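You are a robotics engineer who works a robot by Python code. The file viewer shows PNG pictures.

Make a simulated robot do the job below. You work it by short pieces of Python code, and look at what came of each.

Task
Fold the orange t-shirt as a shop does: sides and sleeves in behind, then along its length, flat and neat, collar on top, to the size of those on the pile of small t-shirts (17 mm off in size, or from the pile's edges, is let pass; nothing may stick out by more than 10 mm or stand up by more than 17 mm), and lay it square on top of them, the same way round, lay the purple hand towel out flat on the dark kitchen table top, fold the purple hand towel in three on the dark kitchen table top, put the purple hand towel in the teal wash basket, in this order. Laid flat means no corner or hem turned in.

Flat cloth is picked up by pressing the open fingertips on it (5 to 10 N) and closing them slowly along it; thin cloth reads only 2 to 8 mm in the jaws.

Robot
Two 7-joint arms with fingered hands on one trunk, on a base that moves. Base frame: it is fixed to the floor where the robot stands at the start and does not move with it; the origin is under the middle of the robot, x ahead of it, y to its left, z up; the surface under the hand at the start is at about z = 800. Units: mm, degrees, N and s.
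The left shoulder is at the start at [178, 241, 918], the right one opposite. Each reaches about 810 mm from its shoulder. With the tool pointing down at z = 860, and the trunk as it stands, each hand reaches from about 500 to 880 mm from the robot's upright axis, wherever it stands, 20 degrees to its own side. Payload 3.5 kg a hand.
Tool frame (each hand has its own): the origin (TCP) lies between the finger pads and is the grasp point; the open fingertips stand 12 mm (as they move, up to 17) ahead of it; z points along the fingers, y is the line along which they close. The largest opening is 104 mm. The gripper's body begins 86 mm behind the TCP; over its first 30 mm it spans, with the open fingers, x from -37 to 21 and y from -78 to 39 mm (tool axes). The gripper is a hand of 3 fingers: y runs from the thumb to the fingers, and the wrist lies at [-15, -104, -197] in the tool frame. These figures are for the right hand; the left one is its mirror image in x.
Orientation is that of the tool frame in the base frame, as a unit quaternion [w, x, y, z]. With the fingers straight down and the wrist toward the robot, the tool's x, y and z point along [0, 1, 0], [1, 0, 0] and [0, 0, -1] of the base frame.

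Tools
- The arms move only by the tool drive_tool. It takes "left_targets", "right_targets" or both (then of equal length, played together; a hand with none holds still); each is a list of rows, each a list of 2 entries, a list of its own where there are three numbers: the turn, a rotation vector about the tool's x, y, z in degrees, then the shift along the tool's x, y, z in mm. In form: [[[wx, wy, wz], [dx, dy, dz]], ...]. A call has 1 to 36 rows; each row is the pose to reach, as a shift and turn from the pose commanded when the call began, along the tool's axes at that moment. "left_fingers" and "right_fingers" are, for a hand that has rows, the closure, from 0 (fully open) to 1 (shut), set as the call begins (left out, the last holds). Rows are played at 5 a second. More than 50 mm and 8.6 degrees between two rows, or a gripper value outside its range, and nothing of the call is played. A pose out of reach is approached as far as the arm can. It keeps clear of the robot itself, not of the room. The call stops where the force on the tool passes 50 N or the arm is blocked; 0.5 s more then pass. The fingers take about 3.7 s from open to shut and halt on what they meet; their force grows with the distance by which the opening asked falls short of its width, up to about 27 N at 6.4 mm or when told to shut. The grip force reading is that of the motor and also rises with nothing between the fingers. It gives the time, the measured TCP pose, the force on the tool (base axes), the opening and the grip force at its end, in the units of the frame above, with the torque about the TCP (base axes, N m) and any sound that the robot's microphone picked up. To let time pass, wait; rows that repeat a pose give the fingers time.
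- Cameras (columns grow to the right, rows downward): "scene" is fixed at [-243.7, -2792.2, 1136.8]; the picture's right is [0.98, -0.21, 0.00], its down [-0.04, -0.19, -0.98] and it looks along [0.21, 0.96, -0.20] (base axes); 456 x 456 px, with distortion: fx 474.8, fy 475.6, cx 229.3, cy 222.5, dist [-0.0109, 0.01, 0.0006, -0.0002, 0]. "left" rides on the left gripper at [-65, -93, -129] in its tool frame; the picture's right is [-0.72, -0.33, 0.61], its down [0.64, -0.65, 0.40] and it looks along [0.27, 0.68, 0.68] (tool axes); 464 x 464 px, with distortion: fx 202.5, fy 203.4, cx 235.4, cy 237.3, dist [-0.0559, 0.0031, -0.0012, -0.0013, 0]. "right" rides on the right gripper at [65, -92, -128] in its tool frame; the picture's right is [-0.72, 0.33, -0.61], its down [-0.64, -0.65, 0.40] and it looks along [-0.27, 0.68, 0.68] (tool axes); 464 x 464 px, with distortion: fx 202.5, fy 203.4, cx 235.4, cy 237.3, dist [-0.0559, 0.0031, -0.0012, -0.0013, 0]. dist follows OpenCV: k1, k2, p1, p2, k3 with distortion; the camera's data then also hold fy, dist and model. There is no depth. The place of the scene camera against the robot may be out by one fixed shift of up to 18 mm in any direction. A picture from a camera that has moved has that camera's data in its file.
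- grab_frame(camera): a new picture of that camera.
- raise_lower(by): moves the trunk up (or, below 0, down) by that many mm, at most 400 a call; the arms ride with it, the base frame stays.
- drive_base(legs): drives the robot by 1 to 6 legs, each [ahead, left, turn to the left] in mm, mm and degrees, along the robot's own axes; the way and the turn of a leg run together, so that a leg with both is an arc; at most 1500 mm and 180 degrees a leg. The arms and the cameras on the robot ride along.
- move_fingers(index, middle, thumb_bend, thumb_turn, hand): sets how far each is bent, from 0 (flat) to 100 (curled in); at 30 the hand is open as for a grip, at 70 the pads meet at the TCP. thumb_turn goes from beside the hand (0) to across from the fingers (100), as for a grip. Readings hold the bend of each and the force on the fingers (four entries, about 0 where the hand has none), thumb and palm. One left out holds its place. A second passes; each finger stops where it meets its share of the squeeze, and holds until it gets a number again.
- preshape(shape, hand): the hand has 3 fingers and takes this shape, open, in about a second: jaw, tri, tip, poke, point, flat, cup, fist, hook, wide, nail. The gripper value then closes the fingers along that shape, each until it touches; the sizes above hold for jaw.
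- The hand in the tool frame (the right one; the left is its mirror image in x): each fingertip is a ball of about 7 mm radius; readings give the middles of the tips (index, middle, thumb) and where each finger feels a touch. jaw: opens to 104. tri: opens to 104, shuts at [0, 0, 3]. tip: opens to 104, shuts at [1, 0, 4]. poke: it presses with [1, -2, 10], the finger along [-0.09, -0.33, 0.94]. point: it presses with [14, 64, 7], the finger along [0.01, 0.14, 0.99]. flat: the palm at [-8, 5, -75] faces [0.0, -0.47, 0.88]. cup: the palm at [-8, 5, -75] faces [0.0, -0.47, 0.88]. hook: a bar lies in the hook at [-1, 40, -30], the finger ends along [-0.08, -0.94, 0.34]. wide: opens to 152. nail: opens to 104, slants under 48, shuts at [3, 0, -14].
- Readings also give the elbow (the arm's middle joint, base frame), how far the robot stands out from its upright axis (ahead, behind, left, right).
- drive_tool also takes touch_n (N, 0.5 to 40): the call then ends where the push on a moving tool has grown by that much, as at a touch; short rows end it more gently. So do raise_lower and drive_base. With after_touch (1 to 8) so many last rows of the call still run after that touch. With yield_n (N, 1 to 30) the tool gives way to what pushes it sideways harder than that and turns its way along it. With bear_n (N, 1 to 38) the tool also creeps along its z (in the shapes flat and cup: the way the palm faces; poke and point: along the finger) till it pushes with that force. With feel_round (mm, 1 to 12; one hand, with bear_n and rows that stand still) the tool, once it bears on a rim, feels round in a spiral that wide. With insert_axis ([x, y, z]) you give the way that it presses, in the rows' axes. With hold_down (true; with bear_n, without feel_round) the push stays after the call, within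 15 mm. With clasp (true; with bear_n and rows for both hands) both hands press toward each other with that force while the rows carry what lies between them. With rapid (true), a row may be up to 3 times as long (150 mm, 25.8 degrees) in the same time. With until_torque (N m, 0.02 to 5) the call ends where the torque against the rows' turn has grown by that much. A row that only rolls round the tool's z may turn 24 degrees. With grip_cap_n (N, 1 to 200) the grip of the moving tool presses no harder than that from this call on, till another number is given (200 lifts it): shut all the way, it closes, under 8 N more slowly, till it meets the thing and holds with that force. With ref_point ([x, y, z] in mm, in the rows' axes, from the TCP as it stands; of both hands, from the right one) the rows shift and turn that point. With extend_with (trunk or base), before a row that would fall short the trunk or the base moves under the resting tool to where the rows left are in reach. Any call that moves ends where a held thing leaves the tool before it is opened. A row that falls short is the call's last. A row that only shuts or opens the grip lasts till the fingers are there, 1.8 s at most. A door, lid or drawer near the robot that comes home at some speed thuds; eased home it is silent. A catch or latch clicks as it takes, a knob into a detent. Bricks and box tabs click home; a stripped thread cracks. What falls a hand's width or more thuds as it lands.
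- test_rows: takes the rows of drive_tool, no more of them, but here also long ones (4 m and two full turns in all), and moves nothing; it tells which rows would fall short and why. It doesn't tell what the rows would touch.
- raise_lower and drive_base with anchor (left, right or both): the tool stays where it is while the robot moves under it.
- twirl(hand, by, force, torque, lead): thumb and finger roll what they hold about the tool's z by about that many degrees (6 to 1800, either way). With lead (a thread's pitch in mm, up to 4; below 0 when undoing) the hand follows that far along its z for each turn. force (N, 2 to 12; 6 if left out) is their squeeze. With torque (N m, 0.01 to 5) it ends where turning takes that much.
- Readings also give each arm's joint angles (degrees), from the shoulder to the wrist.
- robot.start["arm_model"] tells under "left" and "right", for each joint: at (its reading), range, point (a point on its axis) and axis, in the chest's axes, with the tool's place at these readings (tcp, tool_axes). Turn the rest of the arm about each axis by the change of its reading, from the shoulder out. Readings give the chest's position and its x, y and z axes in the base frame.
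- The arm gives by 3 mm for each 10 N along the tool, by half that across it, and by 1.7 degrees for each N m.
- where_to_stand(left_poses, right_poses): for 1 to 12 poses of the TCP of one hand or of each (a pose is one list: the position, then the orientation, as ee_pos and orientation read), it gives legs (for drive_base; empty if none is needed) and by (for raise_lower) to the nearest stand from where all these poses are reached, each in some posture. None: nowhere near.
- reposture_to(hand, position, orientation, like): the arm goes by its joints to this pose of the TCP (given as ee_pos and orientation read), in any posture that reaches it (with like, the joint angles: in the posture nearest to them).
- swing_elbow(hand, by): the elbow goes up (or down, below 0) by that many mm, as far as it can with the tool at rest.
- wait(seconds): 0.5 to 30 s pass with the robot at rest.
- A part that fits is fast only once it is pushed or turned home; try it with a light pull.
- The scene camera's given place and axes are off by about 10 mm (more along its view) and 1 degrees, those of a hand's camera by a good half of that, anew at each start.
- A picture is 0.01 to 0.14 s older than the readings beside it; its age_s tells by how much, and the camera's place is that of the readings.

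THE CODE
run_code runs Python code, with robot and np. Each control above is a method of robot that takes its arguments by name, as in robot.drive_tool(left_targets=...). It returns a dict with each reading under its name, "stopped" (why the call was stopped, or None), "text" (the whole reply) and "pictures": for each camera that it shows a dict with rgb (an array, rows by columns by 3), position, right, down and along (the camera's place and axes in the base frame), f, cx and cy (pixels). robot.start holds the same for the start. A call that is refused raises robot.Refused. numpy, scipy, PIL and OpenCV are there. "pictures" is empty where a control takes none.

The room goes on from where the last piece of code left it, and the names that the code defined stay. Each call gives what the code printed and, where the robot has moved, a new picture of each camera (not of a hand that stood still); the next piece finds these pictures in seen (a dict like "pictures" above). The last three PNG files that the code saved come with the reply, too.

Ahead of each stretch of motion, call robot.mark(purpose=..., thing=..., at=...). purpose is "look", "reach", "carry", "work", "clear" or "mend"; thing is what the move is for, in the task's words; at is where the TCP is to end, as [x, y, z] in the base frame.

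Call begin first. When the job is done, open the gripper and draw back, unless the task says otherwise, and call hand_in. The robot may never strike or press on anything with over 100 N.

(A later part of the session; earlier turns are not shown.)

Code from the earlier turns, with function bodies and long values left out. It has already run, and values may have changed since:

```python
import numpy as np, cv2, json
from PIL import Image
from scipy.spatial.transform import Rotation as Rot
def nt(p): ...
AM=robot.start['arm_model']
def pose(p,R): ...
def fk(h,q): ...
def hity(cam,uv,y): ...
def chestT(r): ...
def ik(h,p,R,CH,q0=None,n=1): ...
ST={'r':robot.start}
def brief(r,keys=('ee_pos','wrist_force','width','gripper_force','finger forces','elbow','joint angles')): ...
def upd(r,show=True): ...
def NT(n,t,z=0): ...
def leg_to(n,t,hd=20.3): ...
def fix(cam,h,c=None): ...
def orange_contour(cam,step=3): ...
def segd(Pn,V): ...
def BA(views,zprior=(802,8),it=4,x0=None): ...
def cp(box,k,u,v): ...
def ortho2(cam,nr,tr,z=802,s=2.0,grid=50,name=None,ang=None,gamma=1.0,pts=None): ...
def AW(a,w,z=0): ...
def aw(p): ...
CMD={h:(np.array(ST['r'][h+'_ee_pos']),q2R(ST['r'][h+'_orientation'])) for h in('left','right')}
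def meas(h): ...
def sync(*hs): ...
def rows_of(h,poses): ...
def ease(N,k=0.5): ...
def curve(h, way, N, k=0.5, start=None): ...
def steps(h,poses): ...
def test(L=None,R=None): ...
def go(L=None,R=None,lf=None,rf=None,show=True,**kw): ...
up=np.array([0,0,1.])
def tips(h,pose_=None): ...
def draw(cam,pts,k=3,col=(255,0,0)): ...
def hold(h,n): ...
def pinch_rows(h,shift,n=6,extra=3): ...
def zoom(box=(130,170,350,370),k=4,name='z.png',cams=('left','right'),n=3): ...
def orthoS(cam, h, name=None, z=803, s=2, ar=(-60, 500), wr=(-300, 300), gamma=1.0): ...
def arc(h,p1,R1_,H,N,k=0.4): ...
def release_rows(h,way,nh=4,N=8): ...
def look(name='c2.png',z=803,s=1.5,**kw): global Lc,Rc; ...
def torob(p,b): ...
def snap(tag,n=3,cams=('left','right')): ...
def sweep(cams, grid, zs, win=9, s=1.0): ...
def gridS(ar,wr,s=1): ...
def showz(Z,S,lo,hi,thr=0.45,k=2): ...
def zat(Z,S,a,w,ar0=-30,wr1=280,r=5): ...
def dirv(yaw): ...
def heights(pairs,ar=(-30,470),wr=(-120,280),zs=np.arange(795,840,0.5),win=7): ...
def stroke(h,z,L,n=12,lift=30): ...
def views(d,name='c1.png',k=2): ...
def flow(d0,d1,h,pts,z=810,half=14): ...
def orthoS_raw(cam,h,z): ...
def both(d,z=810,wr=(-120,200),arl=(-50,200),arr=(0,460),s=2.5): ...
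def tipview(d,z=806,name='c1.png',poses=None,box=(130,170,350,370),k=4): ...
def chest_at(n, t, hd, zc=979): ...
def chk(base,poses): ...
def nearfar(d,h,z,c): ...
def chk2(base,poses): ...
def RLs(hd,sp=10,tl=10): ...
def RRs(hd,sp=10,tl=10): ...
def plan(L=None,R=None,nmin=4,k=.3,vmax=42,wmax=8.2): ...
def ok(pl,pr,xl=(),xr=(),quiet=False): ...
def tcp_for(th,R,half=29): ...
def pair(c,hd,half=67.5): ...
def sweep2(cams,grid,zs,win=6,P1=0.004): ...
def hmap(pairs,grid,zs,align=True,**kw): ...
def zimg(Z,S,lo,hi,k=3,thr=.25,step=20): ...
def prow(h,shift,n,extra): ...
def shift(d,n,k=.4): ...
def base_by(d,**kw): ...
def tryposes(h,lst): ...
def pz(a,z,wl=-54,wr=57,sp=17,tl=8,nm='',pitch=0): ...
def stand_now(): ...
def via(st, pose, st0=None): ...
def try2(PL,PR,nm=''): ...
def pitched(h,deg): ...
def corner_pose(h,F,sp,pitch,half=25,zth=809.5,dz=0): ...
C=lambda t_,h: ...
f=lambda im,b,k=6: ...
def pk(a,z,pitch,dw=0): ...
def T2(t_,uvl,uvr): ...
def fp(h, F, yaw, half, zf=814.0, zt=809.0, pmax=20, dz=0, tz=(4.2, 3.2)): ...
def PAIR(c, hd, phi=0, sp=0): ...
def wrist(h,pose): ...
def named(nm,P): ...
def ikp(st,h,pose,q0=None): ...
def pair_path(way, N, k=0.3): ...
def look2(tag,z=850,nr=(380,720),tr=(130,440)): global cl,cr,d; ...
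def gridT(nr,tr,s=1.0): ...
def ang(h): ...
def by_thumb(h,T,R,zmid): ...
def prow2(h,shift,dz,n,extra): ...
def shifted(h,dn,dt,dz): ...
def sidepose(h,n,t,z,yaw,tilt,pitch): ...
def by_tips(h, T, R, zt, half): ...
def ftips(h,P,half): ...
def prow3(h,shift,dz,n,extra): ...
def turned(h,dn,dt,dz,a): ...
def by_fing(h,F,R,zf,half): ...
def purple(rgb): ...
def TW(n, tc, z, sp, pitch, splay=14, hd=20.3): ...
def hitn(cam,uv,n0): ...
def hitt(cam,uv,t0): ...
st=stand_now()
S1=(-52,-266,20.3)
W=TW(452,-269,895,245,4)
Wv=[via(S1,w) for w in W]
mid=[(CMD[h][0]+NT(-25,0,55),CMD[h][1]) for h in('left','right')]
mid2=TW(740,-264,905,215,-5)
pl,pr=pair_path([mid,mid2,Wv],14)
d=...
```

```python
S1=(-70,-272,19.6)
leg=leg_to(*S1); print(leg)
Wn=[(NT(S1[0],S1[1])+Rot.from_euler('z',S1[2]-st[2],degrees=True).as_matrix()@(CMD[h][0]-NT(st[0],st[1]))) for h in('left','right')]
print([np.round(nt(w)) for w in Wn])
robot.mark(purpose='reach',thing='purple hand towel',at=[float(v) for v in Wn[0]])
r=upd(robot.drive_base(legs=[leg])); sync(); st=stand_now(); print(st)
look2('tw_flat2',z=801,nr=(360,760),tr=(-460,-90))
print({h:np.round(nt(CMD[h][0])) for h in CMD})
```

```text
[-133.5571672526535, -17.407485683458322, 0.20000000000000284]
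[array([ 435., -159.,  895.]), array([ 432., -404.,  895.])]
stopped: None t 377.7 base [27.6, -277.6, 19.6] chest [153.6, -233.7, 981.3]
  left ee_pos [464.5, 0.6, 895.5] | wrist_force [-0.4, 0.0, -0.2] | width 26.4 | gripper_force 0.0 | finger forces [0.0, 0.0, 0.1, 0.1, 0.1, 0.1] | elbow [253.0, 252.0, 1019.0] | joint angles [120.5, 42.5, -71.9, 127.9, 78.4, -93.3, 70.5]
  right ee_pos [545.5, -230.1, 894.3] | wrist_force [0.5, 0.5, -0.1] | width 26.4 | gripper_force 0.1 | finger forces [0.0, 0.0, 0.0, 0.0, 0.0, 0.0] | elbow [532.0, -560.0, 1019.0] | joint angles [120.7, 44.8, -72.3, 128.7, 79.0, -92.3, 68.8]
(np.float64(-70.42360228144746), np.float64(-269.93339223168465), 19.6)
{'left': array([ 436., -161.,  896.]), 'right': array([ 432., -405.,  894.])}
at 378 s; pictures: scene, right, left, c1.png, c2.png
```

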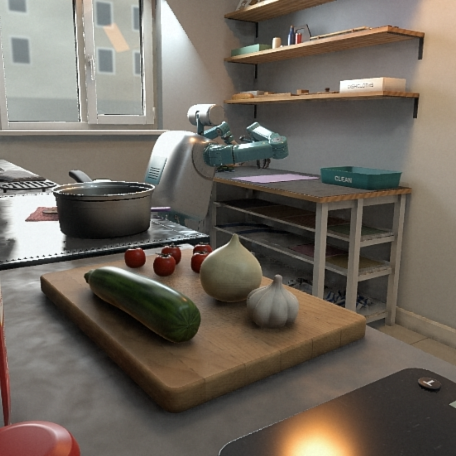

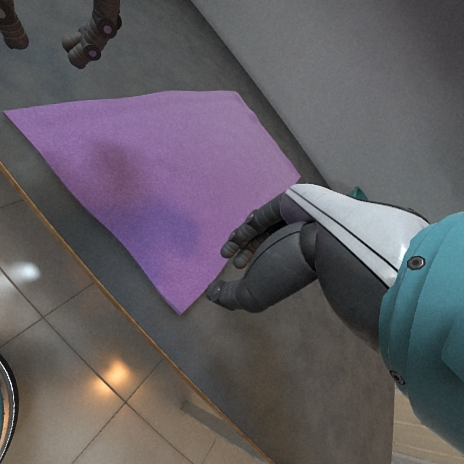

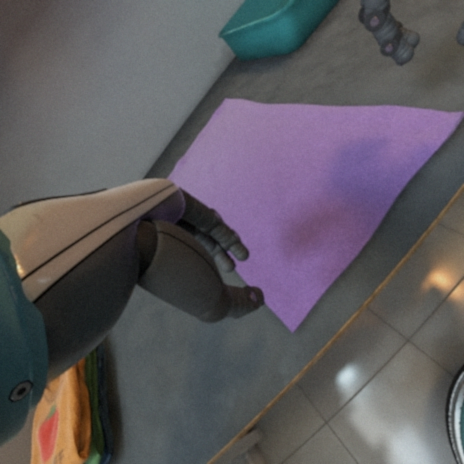

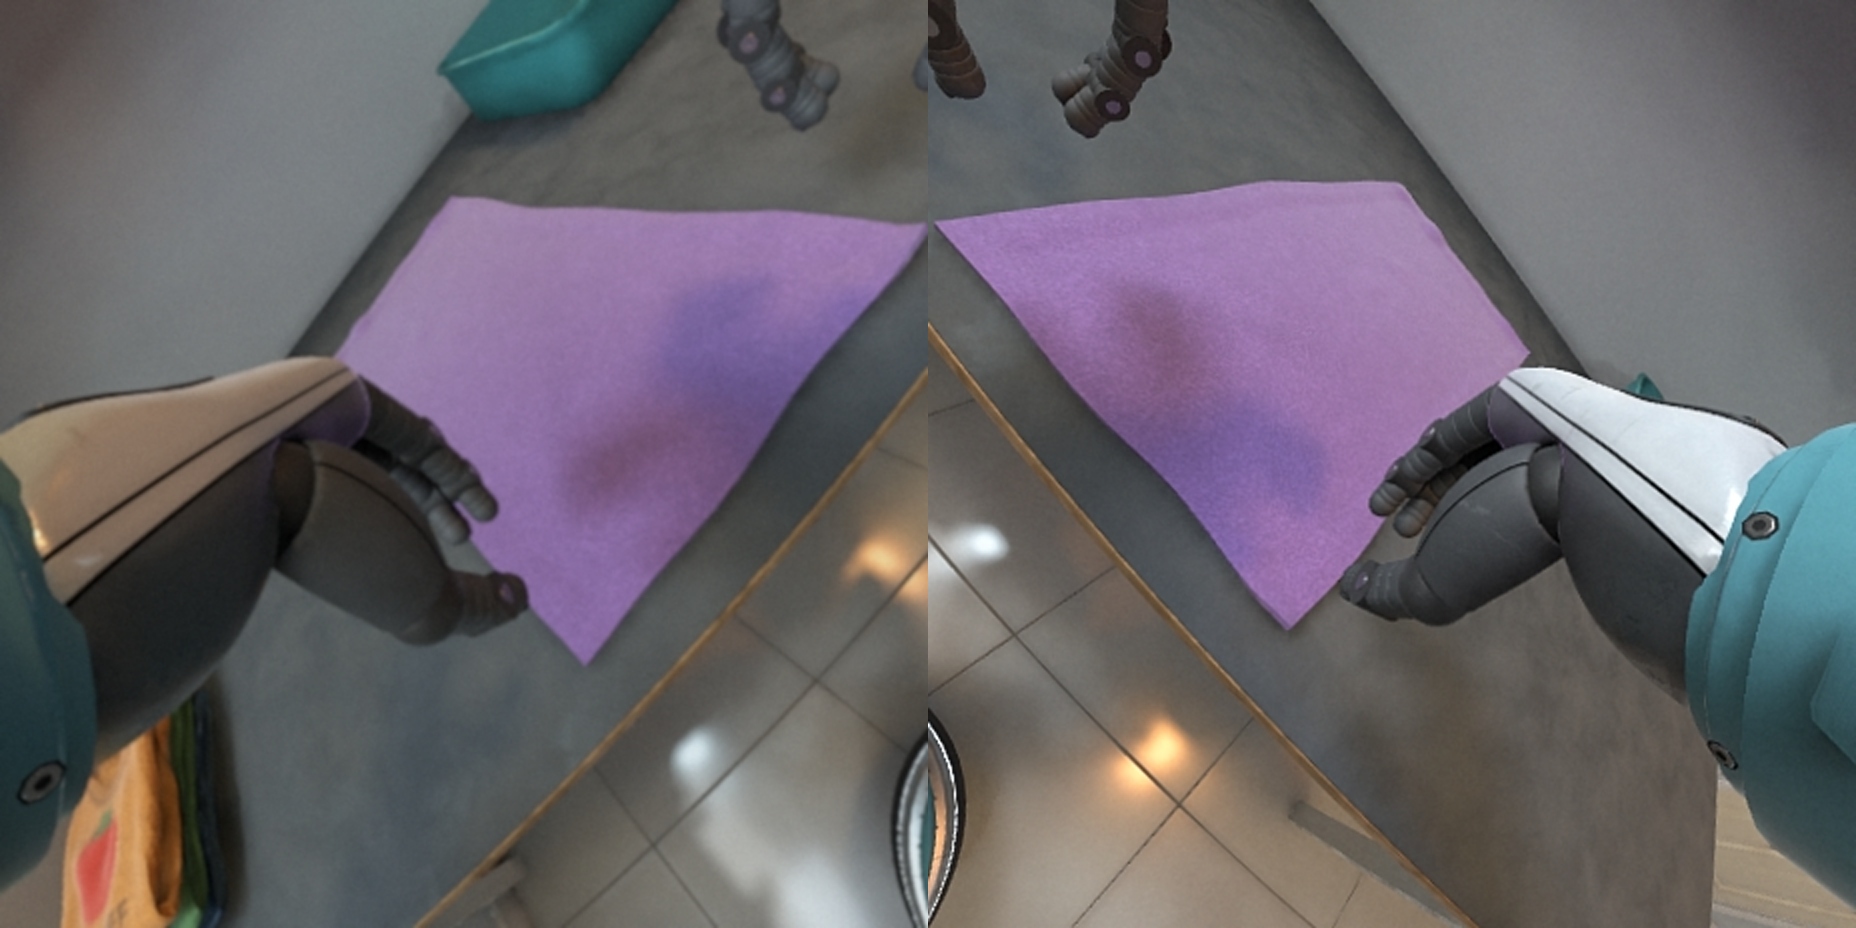

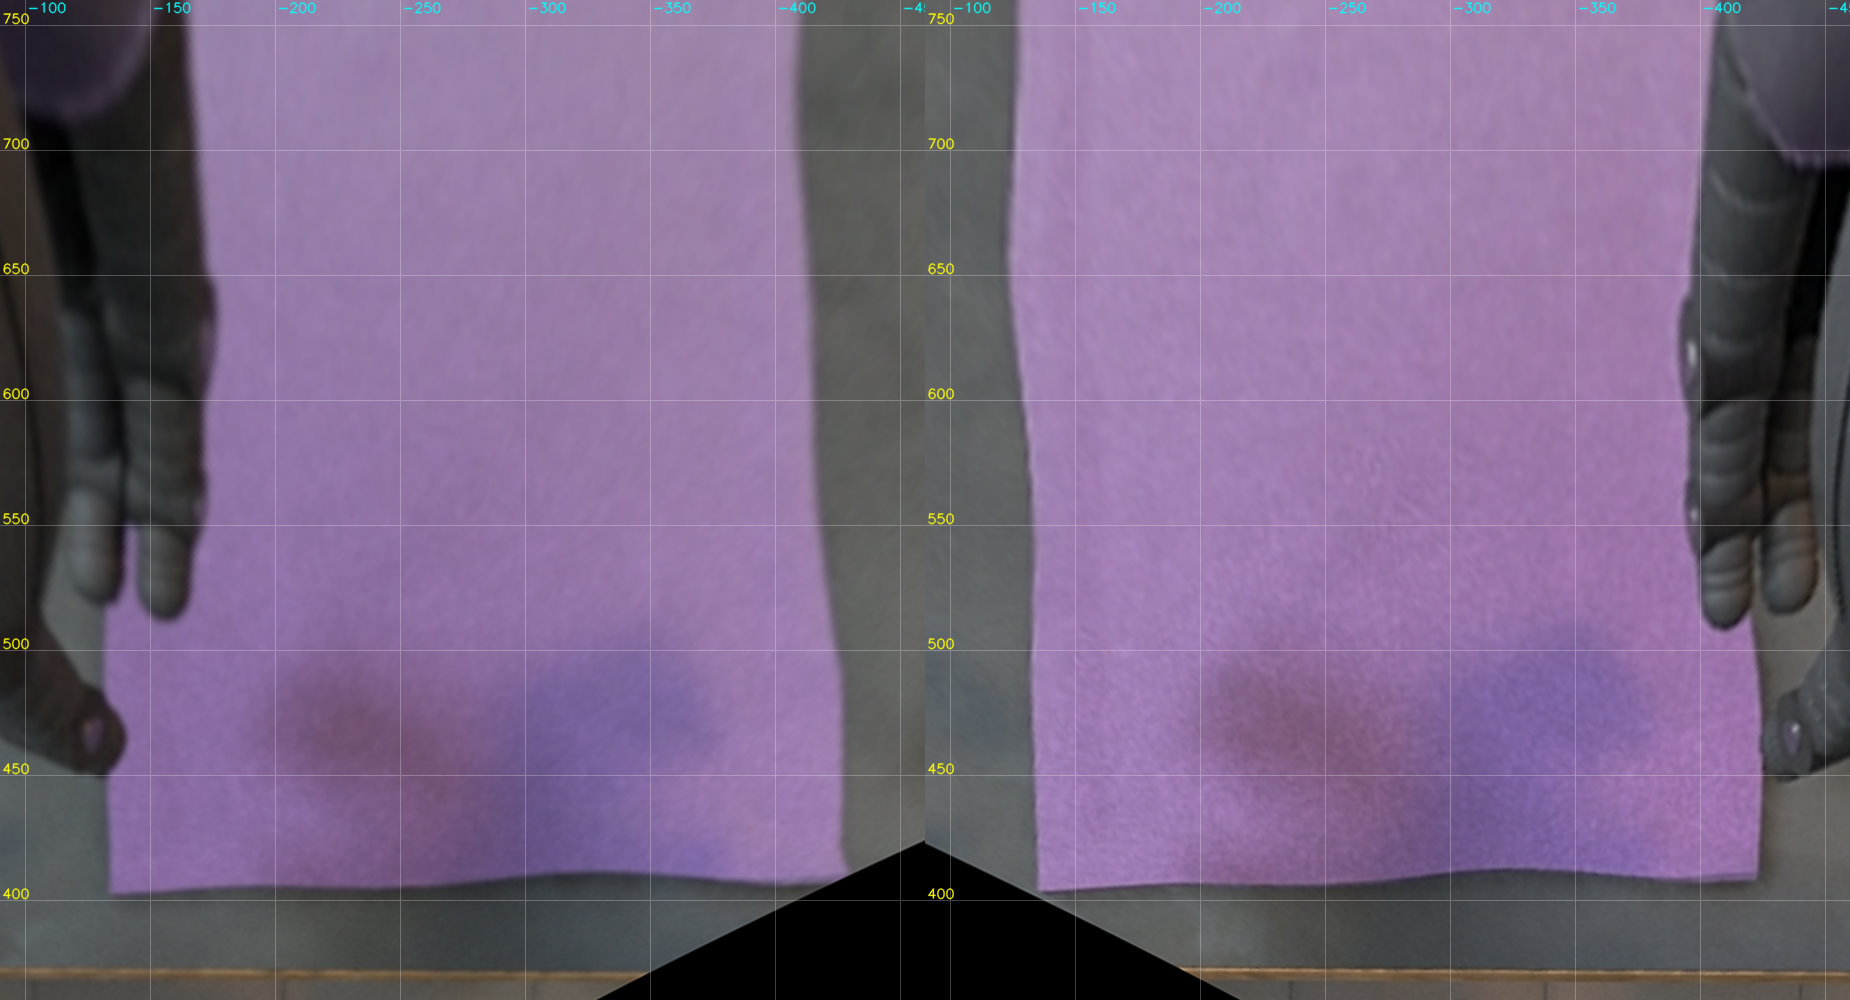

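```python
half=(24+14)/2
RL=TW(0,0,0,245,0)[0][1]; RR=TW(0,0,0,245,0)[1][1]
PL=by_tips('left',(407.5,-155),RL,817,half); PR=by_tips('right',(411.5,-402),RR,817,half)
print(np.round(nt(PL[0])),np.round(nt(PR[0]))); print(np.round(ftips('left',PL,half))); print(np.round(ftips('right',PR,half)))
pl,pr=pair_path([[PL,PR]],6)
if ok(pl,pr,[(PL[0]-up*7,RL)],[(PR[0]-up*7,RR)]):
    robot.mark(purpose='reach',thing='purple hand towel',at=[float(v) for v in PL[0]])
    go(pl,pr,lf=0.77,rf=0.77)
    look2('tw_n0',z=801,nr=(360,560),tr=(-460,-90))
    print(np.round(nt(tips('left')),1),np.round(nt(tips('right')),1))
```

```text
[ 426. -159.  820.] [ 430. -397.  820.]
[[ 443. -169.  816.]
 [ 447. -153.  816.]
 [ 407. -155.  817.]]
[[ 447. -386.  816.]
 [ 451. -403.  816.]
 [ 412. -402.  817.]]
every row is in reach
stopped: None t 380.1 base [27.1, -277.8, 19.6] chest [153.4, -233.7, 981.2]
  left ee_pos [456.1, -1.0, 819.7] | wrist_force [-0.1, 0.5, -0.5] | width 25.2 | gripper_force 0.0 | finger forces [0.0, 0.1, 0.0, 0.0, 0.1, 0.0] | elbow [246.0, 259.0, 976.0] | joint angles [110.9, 45.0, -78.5, 137.5, 61.6, -89.9, 77.0]
  right ee_pos [541.6, -222.8, 819.8] | wrist_force [-0.7, -0.1, -0.6] | width 24.8 | gripper_force 0.1 | finger forces [0.0, 0.1, 0.0, 0.0, 0.0, 0.1] | elbow [535.0, -561.0, 977.0] | joint angles [111.2, 45.4, -78.9, 136.2, 61.7, -88.3, 74.6]
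[[ 444.1 -169.4  815.7]
 [ 448.9 -153.3  816. ]
 [ 407.7 -153.9  816.7]] [[ 448.1 -386.4  815.2]
 [ 451.1 -403.2  815.5]
 [ 411.3 -401.9  816.7]]
at 380 s; pictures: scene, right, left, c1.png, c2.png
```

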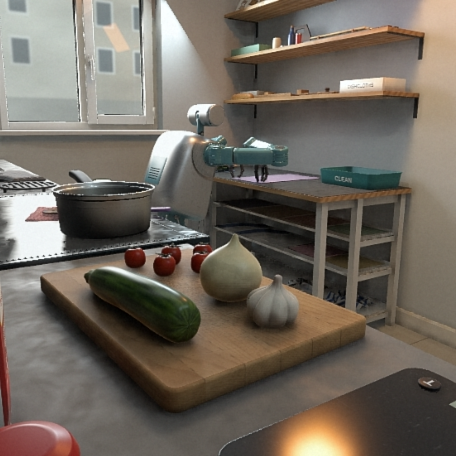

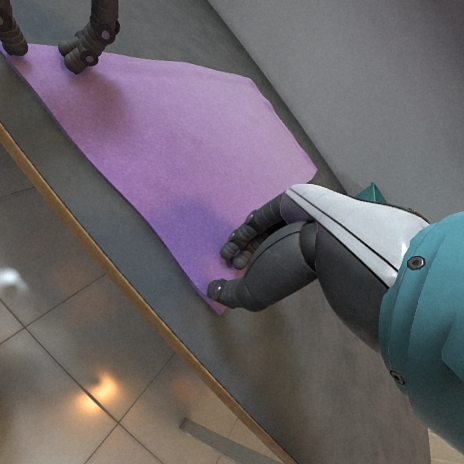

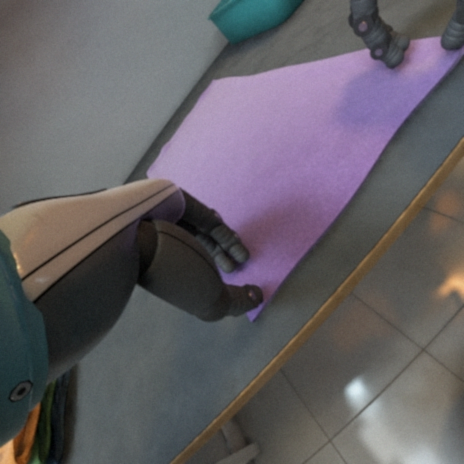

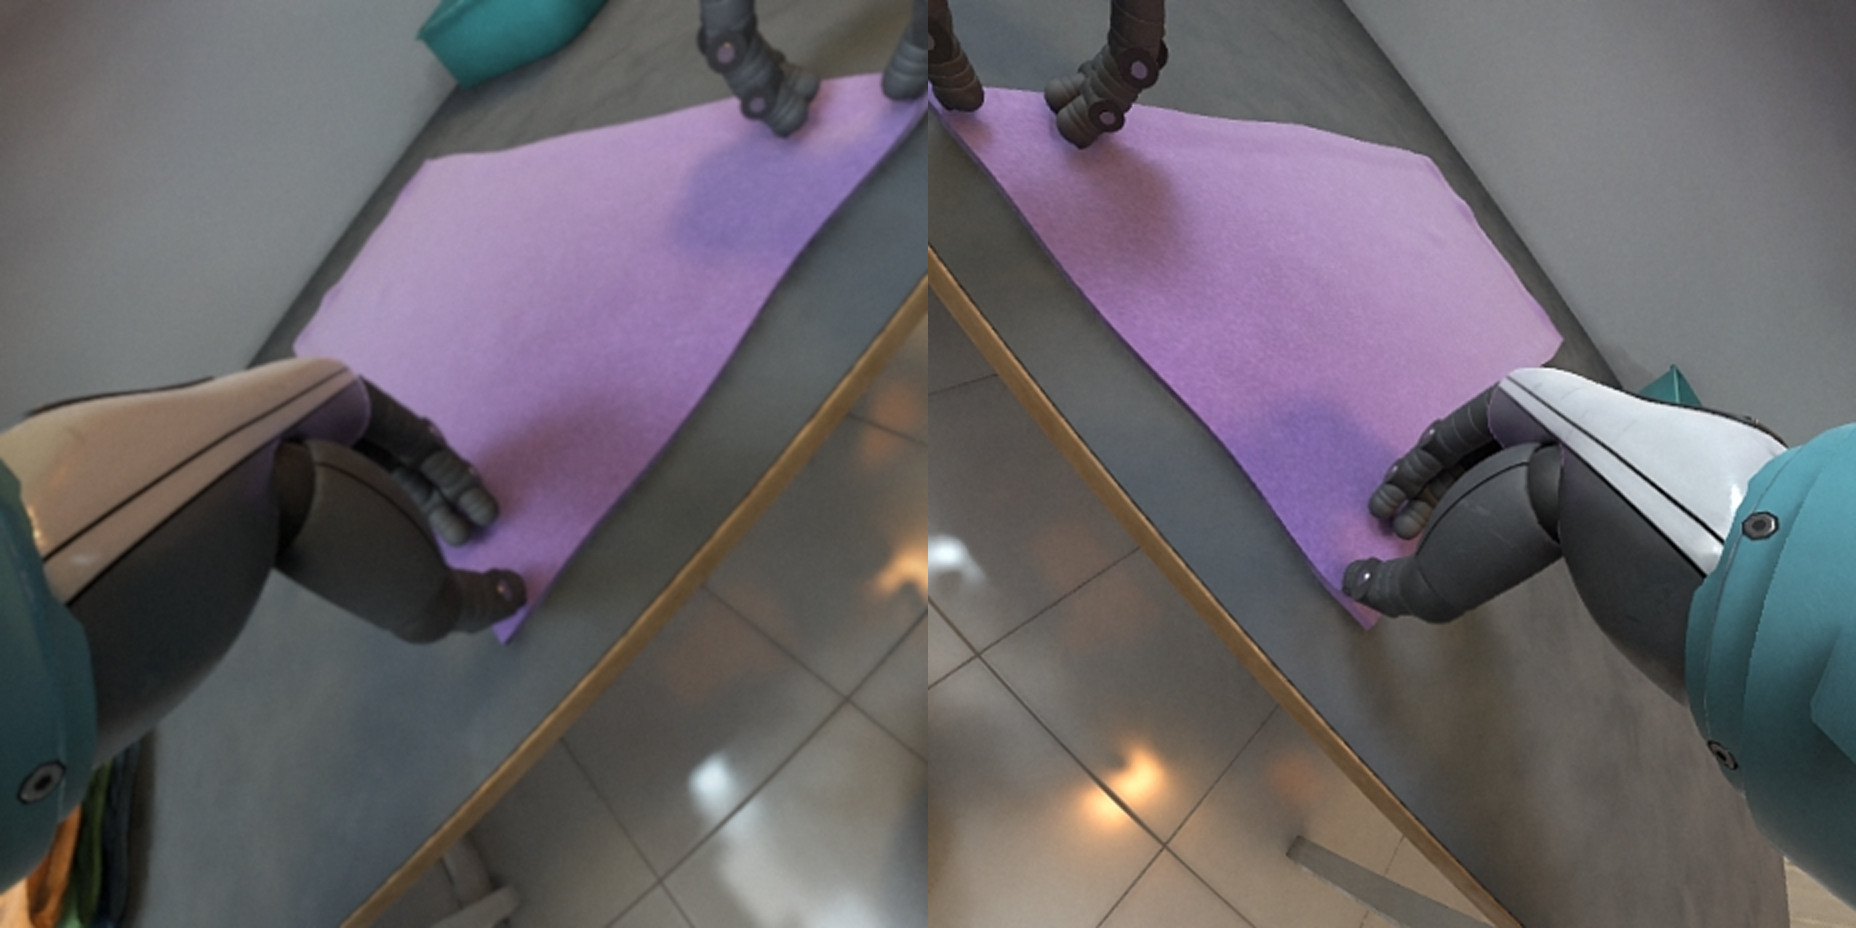

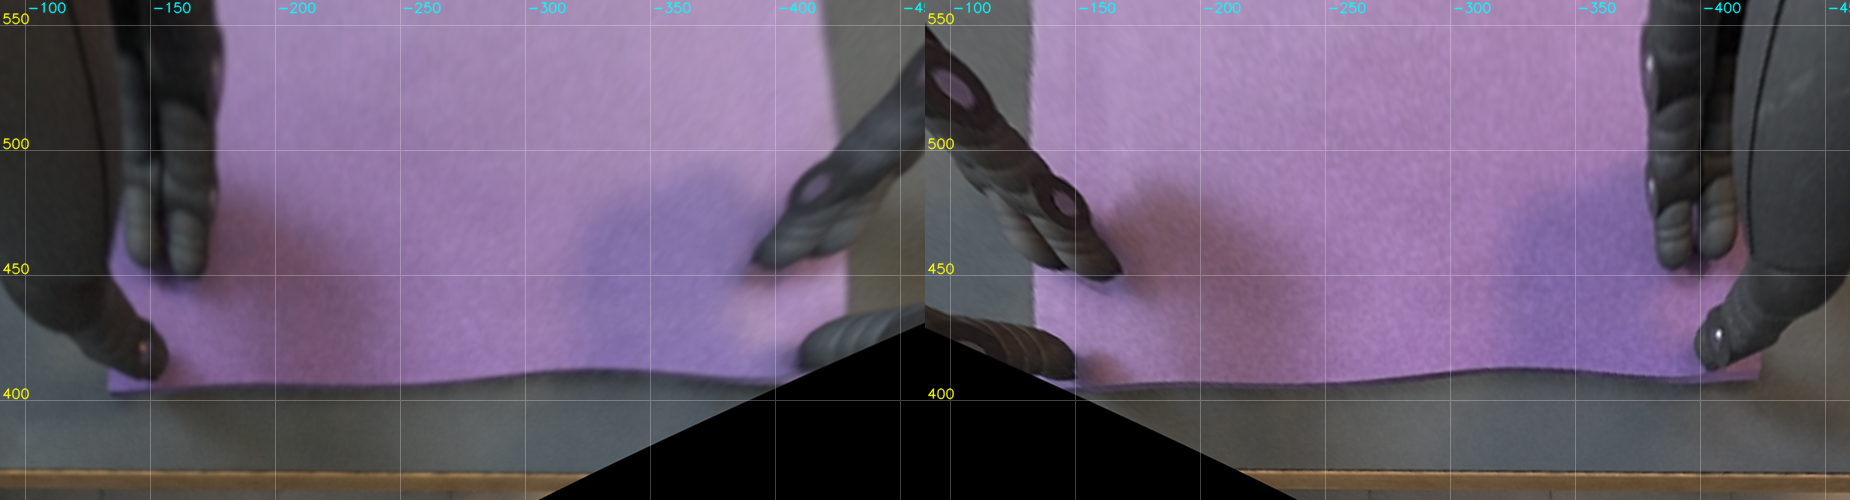

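```python
robot.mark(purpose='work',thing='purple hand towel',at=[float(v) for v in PL[0]-up*5])
go(hold('left',2),hold('right',2),bear_n=6)
go(prow('left',7,5,3),prow('right',7,5,3),lf=1,rf=1,bear_n=6)
look2('tw_n1',z=801,nr=(360,560),tr=(-460,-90))
print(np.round(nt(tips('left')),1),np.round(nt(tips('right')),1))
```

```text
stopped: None t 380.9 base [27.1, -277.8, 19.6] chest [153.3, -233.8, 981.3]
  left ee_pos [455.9, -1.2, 815.7] | wrist_force [0.4, 0.7, 1.0] | width 25.2 | gripper_force 0.0 | finger forces [0.0, 0.1, 0.0, 0.1, 0.0, 0.0] | elbow [246.0, 260.0, 973.0] | joint angles [110.3, 45.1, -78.9, 137.7, 60.7, -89.7, 77.2]
  right ee_pos [541.8, -222.7, 815.3] | wrist_force [0.1, -0.6, 0.8] | width 24.8 | gripper_force 0.1 | finger forces [0.0, 0.0, 0.0, 0.0, 0.0, 0.1] | elbow [535.0, -561.0, 974.0] | joint angles [110.5, 45.5, -79.4, 136.4, 60.7, -88.0, 74.7]
stopped: None t 383.0 base [27.1, -277.8, 19.6] chest [152.8, -233.8, 981.4]
  left ee_pos [462.4, -0.5, 815.5] | wrist_force [-1.0, 0.0, 6.5] | width 0.0 | gripper_force 26.9 | finger forces [0.1, 0.1, 0.1, 0.0, 0.1, 0.0] | elbow [248.0, 258.0, 972.0] | joint angles [110.0, 44.6, -78.9, 136.4, 60.2, -89.4, 76.7]
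  right ee_pos [547.6, -218.2, 814.6] | wrist_force [0.5, 0.7, 5.4] | width 0.0 | gripper_force 27.1 | finger forces [0.1, 0.0, 0.0, 0.0, 0.0, 0.0] | elbow [536.0, -558.0, 973.0] | joint angles [110.2, 44.9, -79.5, 134.8, 60.1, -87.5, 74.0]
[[ 435.1 -168.3  810.8]
 [ 438.3 -148.3  812.1]
 [ 422.9 -159.5  811.2]] [[ 439.6 -387.9  811.1]
 [ 442.4 -402.7  811.6]
 [ 426.7 -396.7  811.7]]
at 383 s; pictures: scene, right, left, c1.png, c2.png
```

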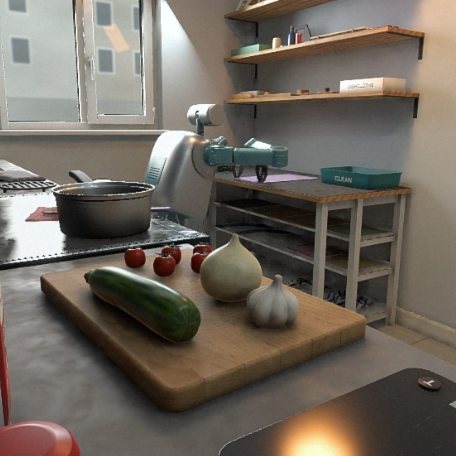

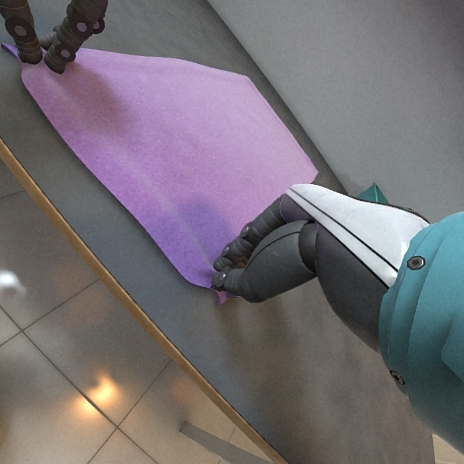

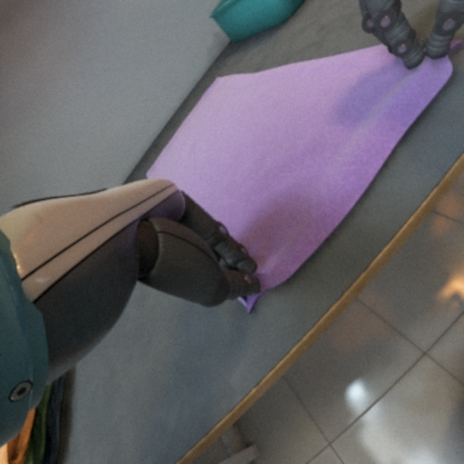

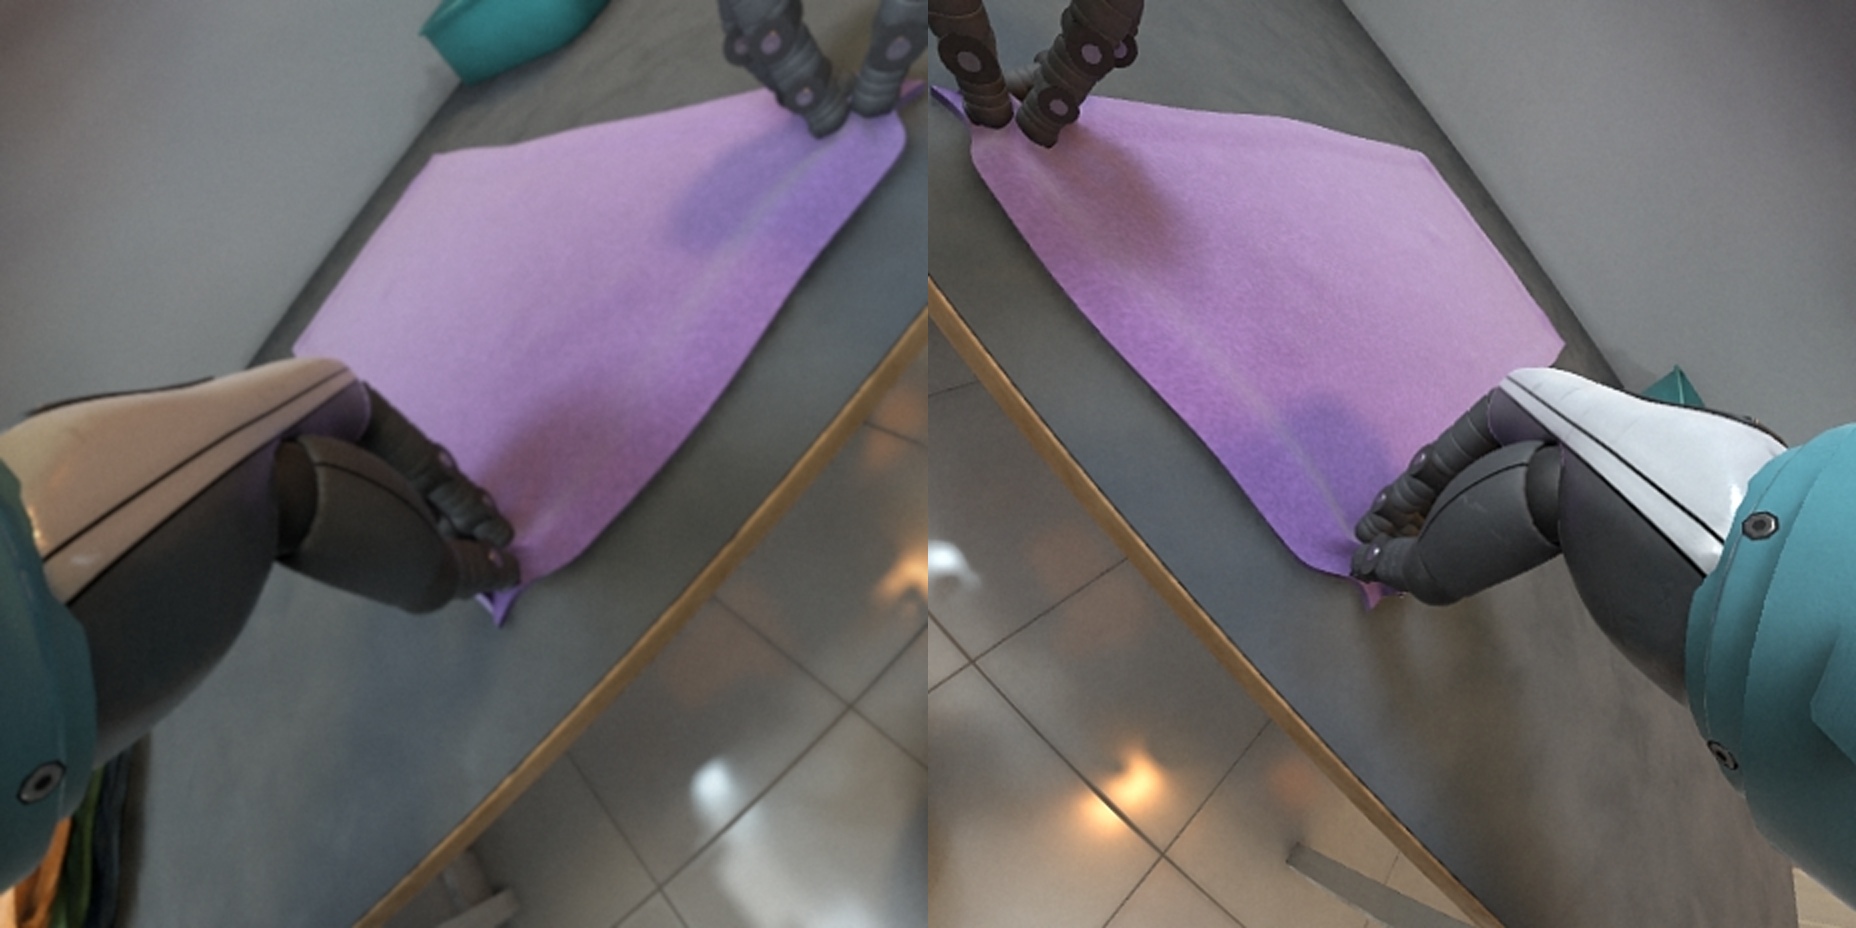

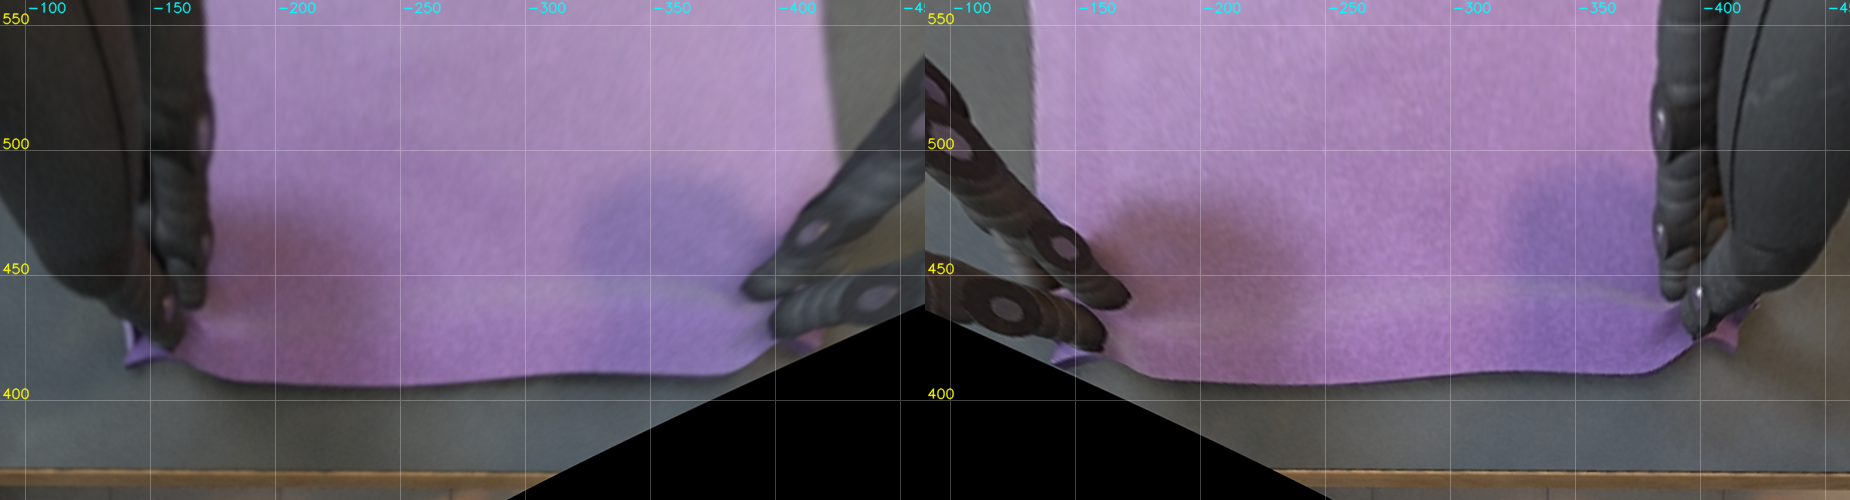

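```python
st=stand_now()
print({h:np.round(nt(CMD[h][0]),1) for h in CMD})
for p in(10,15,20,25,30):
  for (n,z) in[(672,824),(650,880),(700,830)]:
    W=TW(n,-269,z,236,p,hd=21.3)
    o=[ikp(st,h,W[i],q0=np.array([113,10,-72,40,72,-75,14.])) for i,h in enumerate(('left','right'))]
    print(p,(n,z),[float(round(a[0],1)) for a in o],np.round(o[0][1]),np.round(o[1][1]))
```

```text
{'left': array([ 433.5, -160.9,  815.5]), 'right': array([ 437.9, -394.6,  814.6])}
10 (672, 824) [0.0, 0.0] [111.  19. -73.  60.  70. -78.  27.] [111.  15. -73.  54.  71. -77.  22.]
10 (650, 880) [0.0, 0.0] [116.  21. -71.  65.  72. -85.  30.] [116.  17. -71.  60.  73. -84.  26.]
10 (700, 830) [0.0, 0.0] [113.  12. -72.  43.  71. -76.  18.] [114.   6. -72.  34.  73. -75.  11.]
15 (672, 824) [0.0, 0.0] [112.  15. -72.  50.  73. -81.  22.] [113.  10. -72.  42.  74. -80.  16.]
15 (650, 880) [0.0, 0.0] [117.  18. -71.  56.  76. -88.  26.] [117.  13. -71.  49.  76. -87.  21.]
15 (700, 830) [0.0, 6.4] [116.   4. -71.  25.  74. -78.   9.] [117.  -4. -68.  11.  73. -76.  -0.]
20 (672, 824) [0.0, 0.0] [114.   9. -73.  36.  77. -84.  15.] [116.  -1. -70.  19.  76. -82.   4.]
20 (650, 880) [0.0, 0.0] [119.  13. -72.  45.  79. -90.  20.] [119.   7. -70.  36.  77. -90.  14.]
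20 (700, 830) [12.1, 21.7] [118.  -2. -72.  11.  78. -80.   2.] [117.  -4. -69.  11.  75. -79.   0.]
25 (672, 824) [4.6, 14.3] [118.  -2. -76.  11.  83. -85.   3.] [117.  -4. -74.  11.  81. -84.   1.]
25 (650, 880) [0.0, 4.7] [121.   6. -74.  28.  83. -92.  12.] [123.  -4. -74.  11.  83. -91.   2.]
25 (700, 830) [27.3, 36.9] [118.  -1. -76.  11.  82. -83.   3.] [118.  -3. -71.  11.  78. -82.   1.]
30 (672, 824) [19.8, 29.5] [118.  -2. -76.  11.  84. -88.   3.] [117.  -3. -75.  11.  83. -87.   2.]
30 (650, 880) [10.1, 19.7] [123.  -2. -75.  11.  84. -95.   4.] [123.  -4. -74.  11.  84. -94.   3.]
30 (700, 830) [42.5, 52.2] [118.  -1. -76.  11.  84. -86.   3.] [118.  -3. -73.  11.  81. -85.   2.]
at 383 s; pictures: none, as the robot has not moved
```

```python
def arcT(n0,n1,z0,z1,H,tc0,tc1,sp,p0,p1,hd0,hd1,N,f0=0,f1=1,k=.3):
    s=f0+(f1-f0)*np.clip(ease(N,k),0,1); L=[];R=[]
    for u in s:
        a=np.pi*u; n=(n0+n1)/2-(n1-n0)/2*np.cos(a); z=z0+(z1-z0)*u+H*np.sin(a); w=(1-np.cos(a))/2
        W=TW(n,tc0+(tc1-tc0)*w,z,sp,p0+(p1-p0)*u,hd=20.3)
        dn=np.sin(np.radians(hd0+(hd1-hd0)*w-20.3))*sp/2
        L.append((W[0][0]+NT(-dn,0,0),W[0][1])); R.append((W[1][0]+NT(dn,0,0),W[1][1]))
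    return L,R
A1=dict(n0=436,n1=672,z0=817,z1=824,H=103,tc0=-277.7,tc1=-269,sp=234,p0=0,p1=15,hd0=21.4,hd1=21.2)
pl,pr=arcT(**A1,N=15,f1=0.93)
print([tuple(np.round(nt(p[0])).astype(int).tolist()) for p in pl]); print(steps('left',pl),steps('right',pr))
if ok(pl,pr):
    robot.mark(purpose='work',thing='purple hand towel',at=[float(v) for v in pl[-1][0]])
    go(pl,pr)
    look2('tw_n2',z=806,nr=(500,900),tr=(-460,-90))
```

```text
[(435, -161, 832), (439, -160, 849), (448, -160, 867), (461, -160, 884), (479, -159, 900), (501, -158, 912), (526, -157, 920), (552, -156, 924), (579, -155, 921), (603, -154, 914), (624, -154, 903), (641, -153, 890), (654, -153, 875), (662, -152, 860), (667, -152, 846)]
(np.float64(26.92044526646506), np.float64(1.0884516187751279)) (np.float64(26.828789905000313), np.float64(1.0884516187751272))
every row is in reach
stopped: None t 386.7 base [27.1, -277.8, 19.6] chest [153.2, -233.8, 981.5]
  left ee_pos [678.6, 89.3, 843.6] | wrist_force [-0.4, 0.4, -1.1] | width 0.0 | gripper_force 27.0 | finger forces [0.0, 0.1, 0.0, 0.0, 0.0, 0.0] | elbow [351.0, 153.0, 994.0] | joint angles [114.1, 16.2, -74.2, 51.7, 75.4, -81.2, 22.1]
  right ee_pos [762.7, -128.4, 842.4] | wrist_force [0.4, 0.4, 0.3] | width 0.0 | gripper_force 27.2 | finger forces [0.1, 0.1, 0.0, 0.0, 0.0, 0.1] | elbow [544.0, -381.0, 997.0] | joint angles [114.8, 10.7, -74.3, 44.3, 76.1, -80.0, 18.6]
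at 387 s; pictures: scene, right, left, c1.png, c2.png
```

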